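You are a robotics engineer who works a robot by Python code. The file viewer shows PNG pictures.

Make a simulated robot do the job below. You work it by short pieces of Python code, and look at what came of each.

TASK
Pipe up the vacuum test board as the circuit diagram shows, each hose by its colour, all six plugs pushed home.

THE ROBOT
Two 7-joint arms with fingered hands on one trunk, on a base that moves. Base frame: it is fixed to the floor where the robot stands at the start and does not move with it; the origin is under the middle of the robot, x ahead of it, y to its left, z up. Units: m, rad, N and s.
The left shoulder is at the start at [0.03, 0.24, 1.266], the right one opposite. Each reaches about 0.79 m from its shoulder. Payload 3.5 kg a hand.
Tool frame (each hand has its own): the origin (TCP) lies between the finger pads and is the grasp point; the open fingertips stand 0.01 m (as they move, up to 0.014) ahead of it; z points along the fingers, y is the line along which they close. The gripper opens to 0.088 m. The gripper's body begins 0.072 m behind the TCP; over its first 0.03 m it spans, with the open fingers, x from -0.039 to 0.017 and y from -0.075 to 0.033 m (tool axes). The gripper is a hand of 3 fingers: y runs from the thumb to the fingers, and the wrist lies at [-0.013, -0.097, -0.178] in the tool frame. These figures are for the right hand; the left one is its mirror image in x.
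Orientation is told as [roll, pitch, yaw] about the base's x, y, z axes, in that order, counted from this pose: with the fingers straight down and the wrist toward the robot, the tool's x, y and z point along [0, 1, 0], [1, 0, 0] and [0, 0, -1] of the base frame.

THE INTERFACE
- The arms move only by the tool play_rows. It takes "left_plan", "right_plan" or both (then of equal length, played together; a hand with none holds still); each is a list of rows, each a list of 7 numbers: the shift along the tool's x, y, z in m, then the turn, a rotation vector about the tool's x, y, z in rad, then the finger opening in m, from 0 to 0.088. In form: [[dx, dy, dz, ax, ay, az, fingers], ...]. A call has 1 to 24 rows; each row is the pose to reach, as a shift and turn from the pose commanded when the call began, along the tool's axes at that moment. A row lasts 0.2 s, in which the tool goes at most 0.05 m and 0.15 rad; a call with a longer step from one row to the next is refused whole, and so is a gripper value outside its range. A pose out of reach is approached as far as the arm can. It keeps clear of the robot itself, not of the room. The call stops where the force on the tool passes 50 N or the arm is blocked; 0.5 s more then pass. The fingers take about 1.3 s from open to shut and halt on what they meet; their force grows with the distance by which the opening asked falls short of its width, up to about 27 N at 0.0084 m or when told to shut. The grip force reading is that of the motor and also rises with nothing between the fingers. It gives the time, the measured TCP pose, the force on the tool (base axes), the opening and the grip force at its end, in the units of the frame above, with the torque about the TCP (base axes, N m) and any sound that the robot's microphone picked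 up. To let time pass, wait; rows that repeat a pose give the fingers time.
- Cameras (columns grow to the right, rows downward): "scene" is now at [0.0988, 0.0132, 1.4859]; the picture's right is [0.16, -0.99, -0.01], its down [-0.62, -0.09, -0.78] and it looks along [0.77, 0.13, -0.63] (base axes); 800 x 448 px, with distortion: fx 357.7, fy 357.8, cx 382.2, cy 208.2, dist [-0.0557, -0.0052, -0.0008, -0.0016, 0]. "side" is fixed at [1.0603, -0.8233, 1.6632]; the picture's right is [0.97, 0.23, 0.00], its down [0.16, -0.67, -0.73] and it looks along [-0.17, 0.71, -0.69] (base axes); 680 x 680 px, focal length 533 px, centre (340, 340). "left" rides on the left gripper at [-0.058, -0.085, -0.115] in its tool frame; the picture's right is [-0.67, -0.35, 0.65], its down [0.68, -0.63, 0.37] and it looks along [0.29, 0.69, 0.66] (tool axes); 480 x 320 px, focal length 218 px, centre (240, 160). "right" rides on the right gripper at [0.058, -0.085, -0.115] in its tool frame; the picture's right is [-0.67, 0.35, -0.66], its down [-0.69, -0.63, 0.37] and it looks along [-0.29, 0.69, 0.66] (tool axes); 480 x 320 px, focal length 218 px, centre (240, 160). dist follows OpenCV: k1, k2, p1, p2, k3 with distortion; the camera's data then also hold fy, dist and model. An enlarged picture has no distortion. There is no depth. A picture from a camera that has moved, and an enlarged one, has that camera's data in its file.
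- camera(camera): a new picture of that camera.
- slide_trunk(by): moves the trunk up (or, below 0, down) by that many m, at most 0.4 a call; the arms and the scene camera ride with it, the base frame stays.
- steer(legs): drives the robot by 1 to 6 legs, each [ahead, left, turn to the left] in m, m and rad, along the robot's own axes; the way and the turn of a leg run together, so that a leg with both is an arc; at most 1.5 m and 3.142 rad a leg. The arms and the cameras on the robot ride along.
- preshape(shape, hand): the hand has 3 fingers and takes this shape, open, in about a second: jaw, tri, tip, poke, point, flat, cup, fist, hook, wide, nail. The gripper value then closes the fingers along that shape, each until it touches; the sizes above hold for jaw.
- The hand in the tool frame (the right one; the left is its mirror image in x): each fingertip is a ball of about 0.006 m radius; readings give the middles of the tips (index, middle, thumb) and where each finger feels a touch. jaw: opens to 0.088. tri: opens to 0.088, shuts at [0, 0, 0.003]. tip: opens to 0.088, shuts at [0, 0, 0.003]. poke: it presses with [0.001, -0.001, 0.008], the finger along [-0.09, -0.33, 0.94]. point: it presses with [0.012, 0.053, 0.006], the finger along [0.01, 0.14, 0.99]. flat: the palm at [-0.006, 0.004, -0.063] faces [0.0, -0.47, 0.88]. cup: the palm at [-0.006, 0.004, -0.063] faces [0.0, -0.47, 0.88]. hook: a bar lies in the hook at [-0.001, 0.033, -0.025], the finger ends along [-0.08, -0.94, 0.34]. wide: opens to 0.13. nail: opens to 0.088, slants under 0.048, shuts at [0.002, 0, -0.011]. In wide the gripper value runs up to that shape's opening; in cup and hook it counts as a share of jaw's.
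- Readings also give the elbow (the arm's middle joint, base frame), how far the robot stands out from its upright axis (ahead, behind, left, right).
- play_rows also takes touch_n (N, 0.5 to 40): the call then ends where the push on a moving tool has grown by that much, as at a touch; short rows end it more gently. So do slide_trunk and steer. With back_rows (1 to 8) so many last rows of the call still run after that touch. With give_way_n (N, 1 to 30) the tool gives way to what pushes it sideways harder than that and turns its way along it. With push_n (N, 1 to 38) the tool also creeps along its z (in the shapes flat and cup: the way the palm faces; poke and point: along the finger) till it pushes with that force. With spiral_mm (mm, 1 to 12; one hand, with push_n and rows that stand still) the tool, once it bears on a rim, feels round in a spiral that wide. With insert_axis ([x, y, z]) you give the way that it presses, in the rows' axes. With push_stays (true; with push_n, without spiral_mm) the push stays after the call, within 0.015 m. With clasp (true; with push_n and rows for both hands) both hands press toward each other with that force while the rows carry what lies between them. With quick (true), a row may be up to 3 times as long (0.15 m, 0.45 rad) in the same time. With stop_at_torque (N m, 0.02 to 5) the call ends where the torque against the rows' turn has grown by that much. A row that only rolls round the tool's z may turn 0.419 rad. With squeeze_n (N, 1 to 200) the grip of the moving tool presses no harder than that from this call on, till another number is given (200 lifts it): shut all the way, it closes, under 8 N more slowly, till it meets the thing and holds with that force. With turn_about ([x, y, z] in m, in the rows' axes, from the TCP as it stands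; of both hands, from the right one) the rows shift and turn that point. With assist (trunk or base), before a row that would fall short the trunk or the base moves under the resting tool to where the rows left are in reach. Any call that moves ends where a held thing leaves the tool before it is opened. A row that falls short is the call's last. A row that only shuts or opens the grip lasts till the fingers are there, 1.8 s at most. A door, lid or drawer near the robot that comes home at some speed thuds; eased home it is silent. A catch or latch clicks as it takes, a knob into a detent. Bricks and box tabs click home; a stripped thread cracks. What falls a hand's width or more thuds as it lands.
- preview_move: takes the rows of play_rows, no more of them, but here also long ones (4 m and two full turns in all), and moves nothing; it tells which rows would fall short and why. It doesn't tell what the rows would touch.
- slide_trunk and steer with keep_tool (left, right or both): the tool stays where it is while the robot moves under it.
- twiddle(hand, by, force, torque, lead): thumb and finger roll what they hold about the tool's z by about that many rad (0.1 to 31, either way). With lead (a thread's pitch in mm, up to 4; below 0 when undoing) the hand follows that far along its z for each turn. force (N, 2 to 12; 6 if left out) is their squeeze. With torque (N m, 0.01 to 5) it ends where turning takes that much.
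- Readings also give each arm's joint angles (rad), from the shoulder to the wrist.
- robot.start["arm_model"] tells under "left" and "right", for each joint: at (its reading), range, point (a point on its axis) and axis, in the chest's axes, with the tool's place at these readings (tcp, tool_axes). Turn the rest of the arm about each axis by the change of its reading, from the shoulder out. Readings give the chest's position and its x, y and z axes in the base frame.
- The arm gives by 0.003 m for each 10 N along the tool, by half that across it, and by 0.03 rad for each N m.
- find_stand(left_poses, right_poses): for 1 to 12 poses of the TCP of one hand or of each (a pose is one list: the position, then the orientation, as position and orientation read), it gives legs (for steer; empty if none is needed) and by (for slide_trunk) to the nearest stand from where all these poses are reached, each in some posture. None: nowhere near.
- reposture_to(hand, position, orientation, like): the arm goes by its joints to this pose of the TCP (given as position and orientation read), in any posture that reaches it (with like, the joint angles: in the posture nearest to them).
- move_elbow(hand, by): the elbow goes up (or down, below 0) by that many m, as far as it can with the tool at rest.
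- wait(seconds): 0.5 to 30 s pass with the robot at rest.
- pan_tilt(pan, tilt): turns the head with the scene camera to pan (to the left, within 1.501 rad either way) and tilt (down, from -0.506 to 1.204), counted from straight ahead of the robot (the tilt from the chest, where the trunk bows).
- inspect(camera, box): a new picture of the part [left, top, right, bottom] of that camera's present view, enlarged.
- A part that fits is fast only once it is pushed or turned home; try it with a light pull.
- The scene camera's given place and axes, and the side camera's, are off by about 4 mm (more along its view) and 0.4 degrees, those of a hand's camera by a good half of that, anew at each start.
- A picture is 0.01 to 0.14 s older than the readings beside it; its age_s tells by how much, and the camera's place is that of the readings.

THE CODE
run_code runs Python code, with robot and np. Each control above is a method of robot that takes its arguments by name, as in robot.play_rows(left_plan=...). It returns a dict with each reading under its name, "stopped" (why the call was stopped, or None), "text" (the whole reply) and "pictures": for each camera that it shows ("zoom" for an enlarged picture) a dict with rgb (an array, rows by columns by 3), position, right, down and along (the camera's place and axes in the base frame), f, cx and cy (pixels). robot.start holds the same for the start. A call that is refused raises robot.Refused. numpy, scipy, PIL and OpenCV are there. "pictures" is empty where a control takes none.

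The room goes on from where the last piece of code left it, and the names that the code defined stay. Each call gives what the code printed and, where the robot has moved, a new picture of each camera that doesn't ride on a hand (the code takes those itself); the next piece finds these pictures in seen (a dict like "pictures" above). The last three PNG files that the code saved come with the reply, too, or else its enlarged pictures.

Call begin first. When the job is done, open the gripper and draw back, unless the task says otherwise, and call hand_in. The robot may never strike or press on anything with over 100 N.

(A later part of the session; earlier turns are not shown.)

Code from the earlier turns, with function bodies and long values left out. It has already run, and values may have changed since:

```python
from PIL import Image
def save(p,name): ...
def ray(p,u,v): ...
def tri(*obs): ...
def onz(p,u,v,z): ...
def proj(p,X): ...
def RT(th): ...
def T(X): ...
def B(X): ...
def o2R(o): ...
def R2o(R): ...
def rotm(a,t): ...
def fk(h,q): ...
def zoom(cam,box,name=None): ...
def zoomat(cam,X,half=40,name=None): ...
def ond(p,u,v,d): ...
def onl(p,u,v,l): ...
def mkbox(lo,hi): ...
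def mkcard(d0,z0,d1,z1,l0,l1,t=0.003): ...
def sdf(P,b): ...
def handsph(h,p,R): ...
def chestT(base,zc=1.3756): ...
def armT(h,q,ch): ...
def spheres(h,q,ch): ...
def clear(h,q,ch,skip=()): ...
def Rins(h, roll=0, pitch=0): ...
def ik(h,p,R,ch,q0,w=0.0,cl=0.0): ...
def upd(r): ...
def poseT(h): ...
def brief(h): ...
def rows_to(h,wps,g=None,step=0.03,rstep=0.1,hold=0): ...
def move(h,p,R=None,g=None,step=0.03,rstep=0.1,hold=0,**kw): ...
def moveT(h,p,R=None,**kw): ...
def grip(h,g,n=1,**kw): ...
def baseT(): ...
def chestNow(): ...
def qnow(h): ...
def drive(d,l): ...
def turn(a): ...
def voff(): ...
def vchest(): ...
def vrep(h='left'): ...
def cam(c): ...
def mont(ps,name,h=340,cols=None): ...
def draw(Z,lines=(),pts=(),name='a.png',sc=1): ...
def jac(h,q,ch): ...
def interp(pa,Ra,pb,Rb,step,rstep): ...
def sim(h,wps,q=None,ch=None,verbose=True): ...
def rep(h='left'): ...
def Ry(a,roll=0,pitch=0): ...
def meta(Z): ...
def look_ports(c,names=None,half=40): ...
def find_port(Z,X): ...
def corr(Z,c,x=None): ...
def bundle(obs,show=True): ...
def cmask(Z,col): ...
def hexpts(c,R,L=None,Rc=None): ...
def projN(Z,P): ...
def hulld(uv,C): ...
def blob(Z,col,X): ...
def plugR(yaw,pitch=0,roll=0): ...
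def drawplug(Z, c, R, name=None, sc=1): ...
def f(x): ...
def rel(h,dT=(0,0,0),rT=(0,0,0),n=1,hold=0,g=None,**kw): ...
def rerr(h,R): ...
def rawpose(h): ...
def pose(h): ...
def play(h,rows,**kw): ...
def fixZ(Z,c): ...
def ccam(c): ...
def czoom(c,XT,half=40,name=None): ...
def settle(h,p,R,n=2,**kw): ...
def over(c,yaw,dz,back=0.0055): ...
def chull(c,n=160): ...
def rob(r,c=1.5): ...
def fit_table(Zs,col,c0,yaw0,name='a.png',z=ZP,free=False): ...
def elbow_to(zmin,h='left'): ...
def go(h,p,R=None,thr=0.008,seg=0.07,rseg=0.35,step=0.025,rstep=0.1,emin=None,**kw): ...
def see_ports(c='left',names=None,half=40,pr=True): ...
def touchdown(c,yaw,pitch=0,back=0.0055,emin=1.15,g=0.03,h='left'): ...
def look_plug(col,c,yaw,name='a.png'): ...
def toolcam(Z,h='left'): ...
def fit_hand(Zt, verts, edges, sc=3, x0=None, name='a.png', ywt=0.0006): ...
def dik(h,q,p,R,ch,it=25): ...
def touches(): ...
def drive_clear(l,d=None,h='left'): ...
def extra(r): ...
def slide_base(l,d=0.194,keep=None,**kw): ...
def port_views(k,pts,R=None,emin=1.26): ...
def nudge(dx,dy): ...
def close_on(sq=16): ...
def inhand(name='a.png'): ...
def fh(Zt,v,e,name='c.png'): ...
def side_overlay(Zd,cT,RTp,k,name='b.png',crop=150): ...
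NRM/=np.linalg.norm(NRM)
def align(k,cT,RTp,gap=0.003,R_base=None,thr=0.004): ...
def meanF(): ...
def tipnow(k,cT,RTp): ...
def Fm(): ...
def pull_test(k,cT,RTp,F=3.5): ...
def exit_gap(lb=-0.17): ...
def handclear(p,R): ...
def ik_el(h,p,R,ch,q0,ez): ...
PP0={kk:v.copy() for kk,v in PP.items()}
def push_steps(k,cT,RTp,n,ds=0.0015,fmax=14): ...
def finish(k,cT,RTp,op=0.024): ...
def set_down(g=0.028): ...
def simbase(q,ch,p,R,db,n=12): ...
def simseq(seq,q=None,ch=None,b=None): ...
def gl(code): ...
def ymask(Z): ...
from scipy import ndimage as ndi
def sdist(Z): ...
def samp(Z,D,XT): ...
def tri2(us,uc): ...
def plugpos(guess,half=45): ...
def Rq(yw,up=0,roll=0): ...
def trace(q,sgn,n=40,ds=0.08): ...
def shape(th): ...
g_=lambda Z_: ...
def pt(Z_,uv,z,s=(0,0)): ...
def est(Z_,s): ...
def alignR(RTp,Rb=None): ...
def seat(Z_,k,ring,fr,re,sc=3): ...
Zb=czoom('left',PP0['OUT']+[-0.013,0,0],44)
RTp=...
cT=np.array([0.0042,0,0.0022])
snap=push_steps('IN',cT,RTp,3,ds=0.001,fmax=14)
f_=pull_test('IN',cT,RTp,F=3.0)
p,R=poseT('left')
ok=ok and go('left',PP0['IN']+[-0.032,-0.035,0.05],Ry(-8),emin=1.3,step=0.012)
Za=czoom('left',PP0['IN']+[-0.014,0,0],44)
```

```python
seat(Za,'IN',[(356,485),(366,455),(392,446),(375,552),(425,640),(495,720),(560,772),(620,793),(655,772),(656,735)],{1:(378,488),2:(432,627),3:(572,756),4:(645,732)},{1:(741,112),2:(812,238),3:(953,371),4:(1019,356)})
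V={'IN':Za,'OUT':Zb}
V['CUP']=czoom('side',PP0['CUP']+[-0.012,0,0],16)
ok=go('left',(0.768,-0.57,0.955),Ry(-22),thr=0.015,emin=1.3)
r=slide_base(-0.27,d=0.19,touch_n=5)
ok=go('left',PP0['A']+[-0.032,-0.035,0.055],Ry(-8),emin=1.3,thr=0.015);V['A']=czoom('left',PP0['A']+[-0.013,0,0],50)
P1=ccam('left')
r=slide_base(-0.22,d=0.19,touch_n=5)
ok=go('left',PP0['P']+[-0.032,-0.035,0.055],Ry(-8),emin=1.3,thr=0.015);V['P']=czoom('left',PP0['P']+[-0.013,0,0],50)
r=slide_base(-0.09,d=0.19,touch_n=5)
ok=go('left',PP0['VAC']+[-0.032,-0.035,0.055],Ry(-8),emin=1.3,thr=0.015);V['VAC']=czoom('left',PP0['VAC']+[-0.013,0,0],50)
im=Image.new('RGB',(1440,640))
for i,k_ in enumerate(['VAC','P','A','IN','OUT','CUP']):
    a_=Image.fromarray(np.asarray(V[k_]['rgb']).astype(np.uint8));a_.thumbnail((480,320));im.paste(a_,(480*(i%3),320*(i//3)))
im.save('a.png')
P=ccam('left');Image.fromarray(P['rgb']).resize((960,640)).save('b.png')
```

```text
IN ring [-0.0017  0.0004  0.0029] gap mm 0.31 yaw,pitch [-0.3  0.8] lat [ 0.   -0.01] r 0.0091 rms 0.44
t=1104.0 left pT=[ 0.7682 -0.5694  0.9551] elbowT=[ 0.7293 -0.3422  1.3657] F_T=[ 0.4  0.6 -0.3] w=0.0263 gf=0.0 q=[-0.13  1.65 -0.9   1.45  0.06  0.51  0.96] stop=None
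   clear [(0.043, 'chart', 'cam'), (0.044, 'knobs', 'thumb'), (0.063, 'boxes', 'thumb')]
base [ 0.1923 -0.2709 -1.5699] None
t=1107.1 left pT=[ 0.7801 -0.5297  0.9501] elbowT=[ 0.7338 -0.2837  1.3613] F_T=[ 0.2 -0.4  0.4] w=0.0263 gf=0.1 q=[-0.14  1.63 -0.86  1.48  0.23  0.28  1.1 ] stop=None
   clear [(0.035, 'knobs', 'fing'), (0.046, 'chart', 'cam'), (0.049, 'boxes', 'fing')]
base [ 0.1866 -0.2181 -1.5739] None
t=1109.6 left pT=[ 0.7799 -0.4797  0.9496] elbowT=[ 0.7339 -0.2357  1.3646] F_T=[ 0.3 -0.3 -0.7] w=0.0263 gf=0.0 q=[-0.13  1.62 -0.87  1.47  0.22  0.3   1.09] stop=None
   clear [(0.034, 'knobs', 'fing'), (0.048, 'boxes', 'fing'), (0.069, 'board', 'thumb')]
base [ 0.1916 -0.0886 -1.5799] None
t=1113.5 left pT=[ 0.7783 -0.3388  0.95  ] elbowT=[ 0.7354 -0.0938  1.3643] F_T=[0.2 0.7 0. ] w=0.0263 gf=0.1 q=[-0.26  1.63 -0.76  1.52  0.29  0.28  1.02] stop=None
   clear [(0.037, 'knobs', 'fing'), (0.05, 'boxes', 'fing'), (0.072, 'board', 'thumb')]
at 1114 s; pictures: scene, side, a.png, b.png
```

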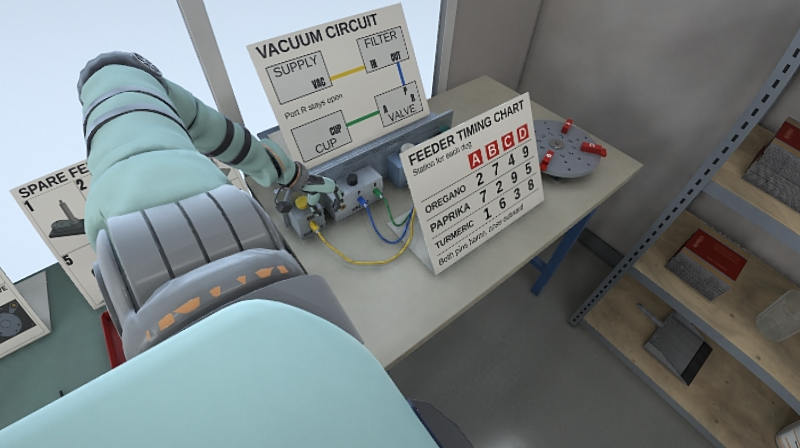

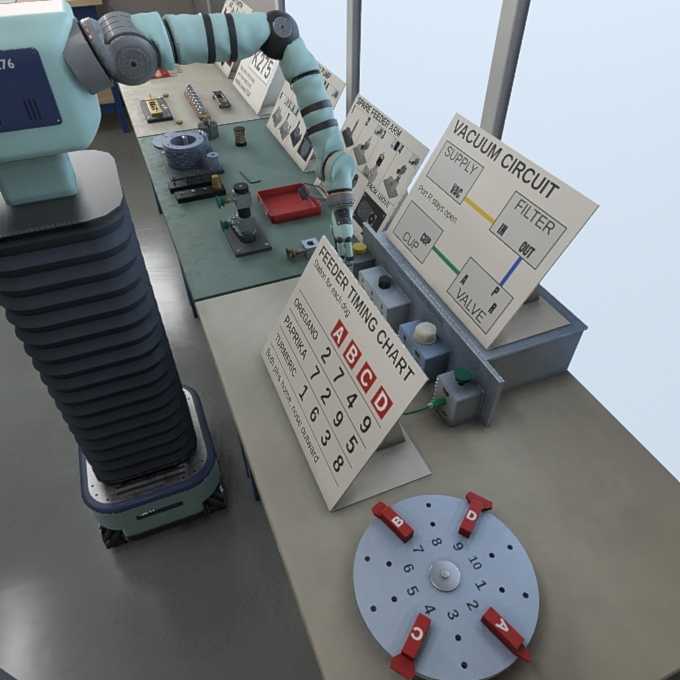

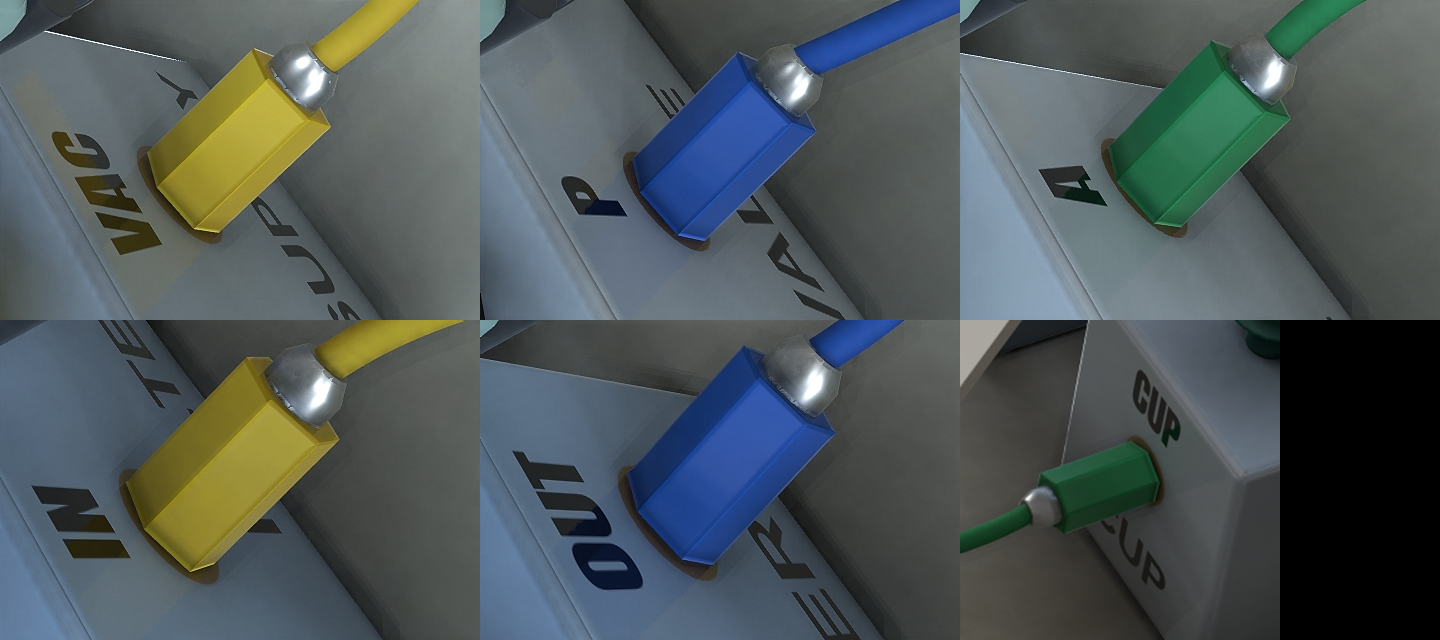

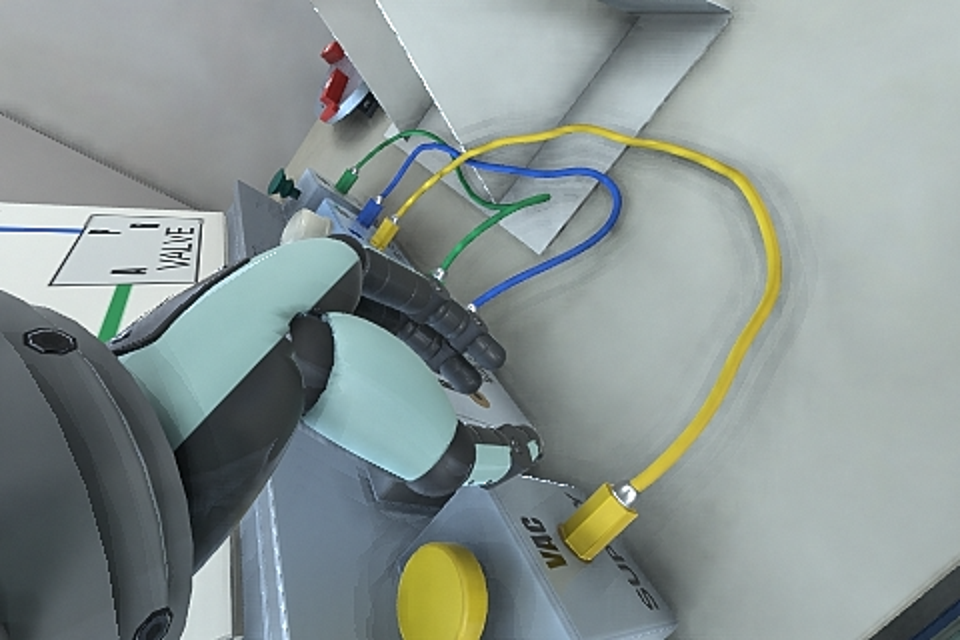

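```python
ok=go('left',(0.74,-0.32,1.02),Ry(-5),thr=0.02)
grip('left',0.088)
r=slide_base(-0.02,d=-0.15);rep()
upd(robot.wait(seconds=3))
Zf=czoom('scene',(0.80,-0.45,0.98),130,'a.png')
S0=np.asarray(robot.start['pictures']['side']['rgb']);S1=np.asarray(cam('side')['rgb'])
df=np.abs(ndi.gaussian_filter(S0.astype(float),(1,1,0))-ndi.gaussian_filter(S1.astype(float),(1,1,0))).max(2)
Image.fromarray(np.hstack([S0,S1,np.repeat(np.clip(df*4,0,255).astype(np.uint8)[...,None],3,2)])).save('b.png')
```

```text
t=1116.0 left pT=[ 0.7395 -0.32    1.0207] elbowT=[ 0.7178 -0.1228  1.4664] F_T=[ 0.5 -0.2 -0.2] w=0.0263 gf=0.1 q=[-0.66  2.   -0.53  1.87  1.38  0.37  0.15] stop=None
   clear [(0.111, 'knobs', 'fing'), (0.128, 'boxes', 'fing'), (0.128, 'chart', 'palm2')]
base [-0.1522 -0.0209 -1.5729] None
t=1119.6 left pT=[ 0.3988 -0.2528  1.0186] elbowT=[ 0.3765 -0.0574  1.4632] F_T=[ 0.6 -0.7 -0.4] w=0.0858 gf=0.1 q=[-0.66  2.   -0.54  1.87  1.38  0.38  0.16] stop=None
   clear [(0.179, 'feeder', 'wrist'), (0.192, 'table', 'fing'), (0.273, 'chart', 'fing')]
at 1123 s; pictures: scene, side, a.png
```

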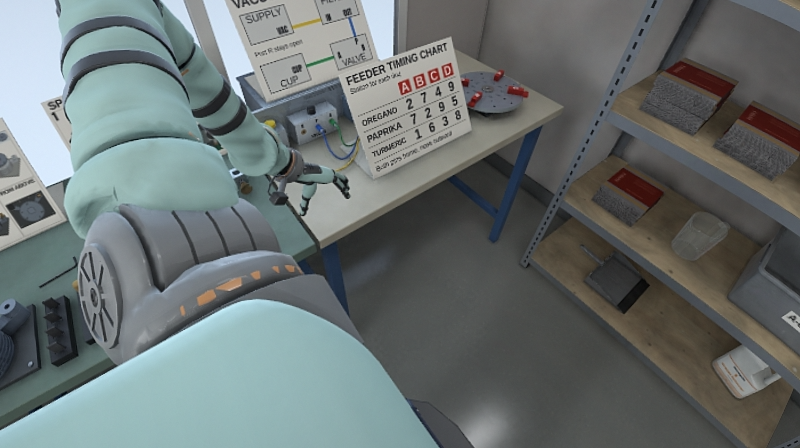

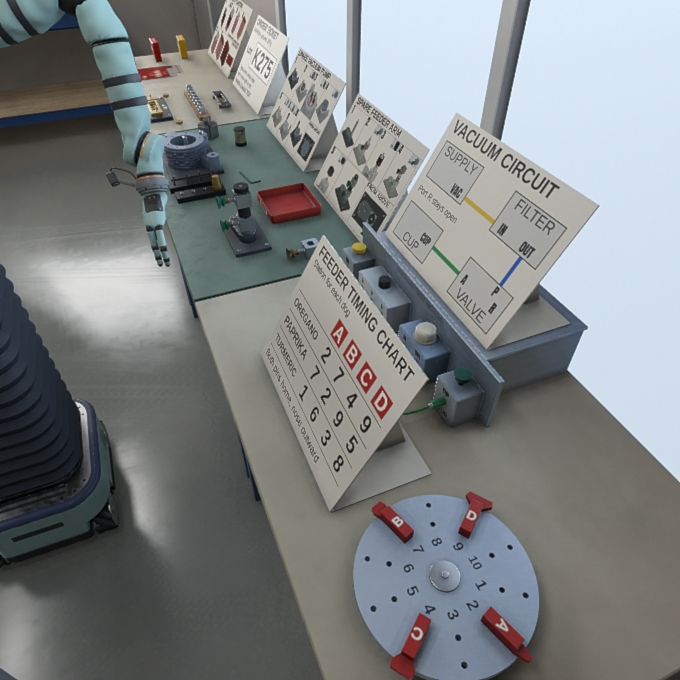

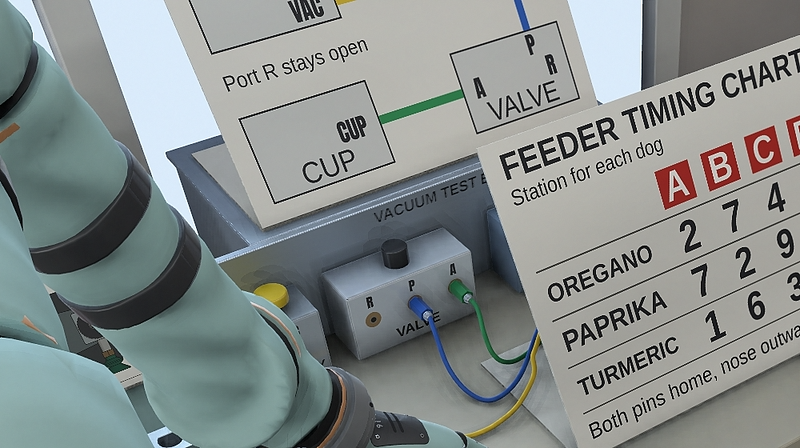

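```python
Image.fromarray(np.hstack([S0,S1]).astype(np.uint8)).save('b.png')
Image.fromarray(np.clip(df*4,0,255).astype(np.uint8)).convert('RGB').save('c.png')
print(S0.shape,S1.shape)
```

```text
(680, 680, 3) (680, 680, 3)
at 1123 s; pictures: b.png, c.png
```

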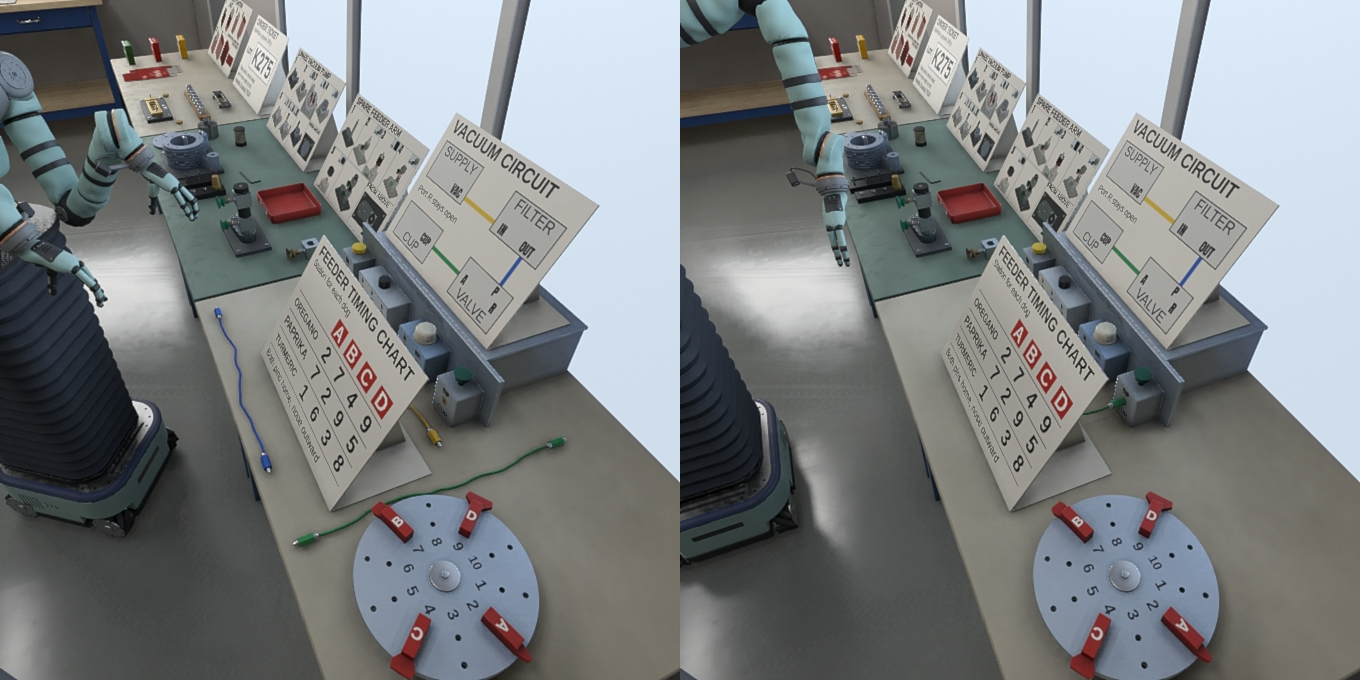

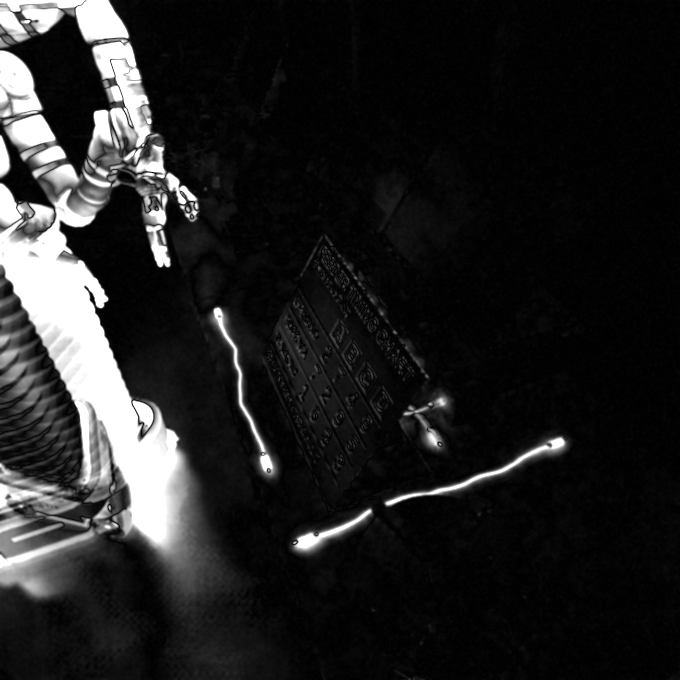

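Request:
hand_in()

```text
Handed in.
```

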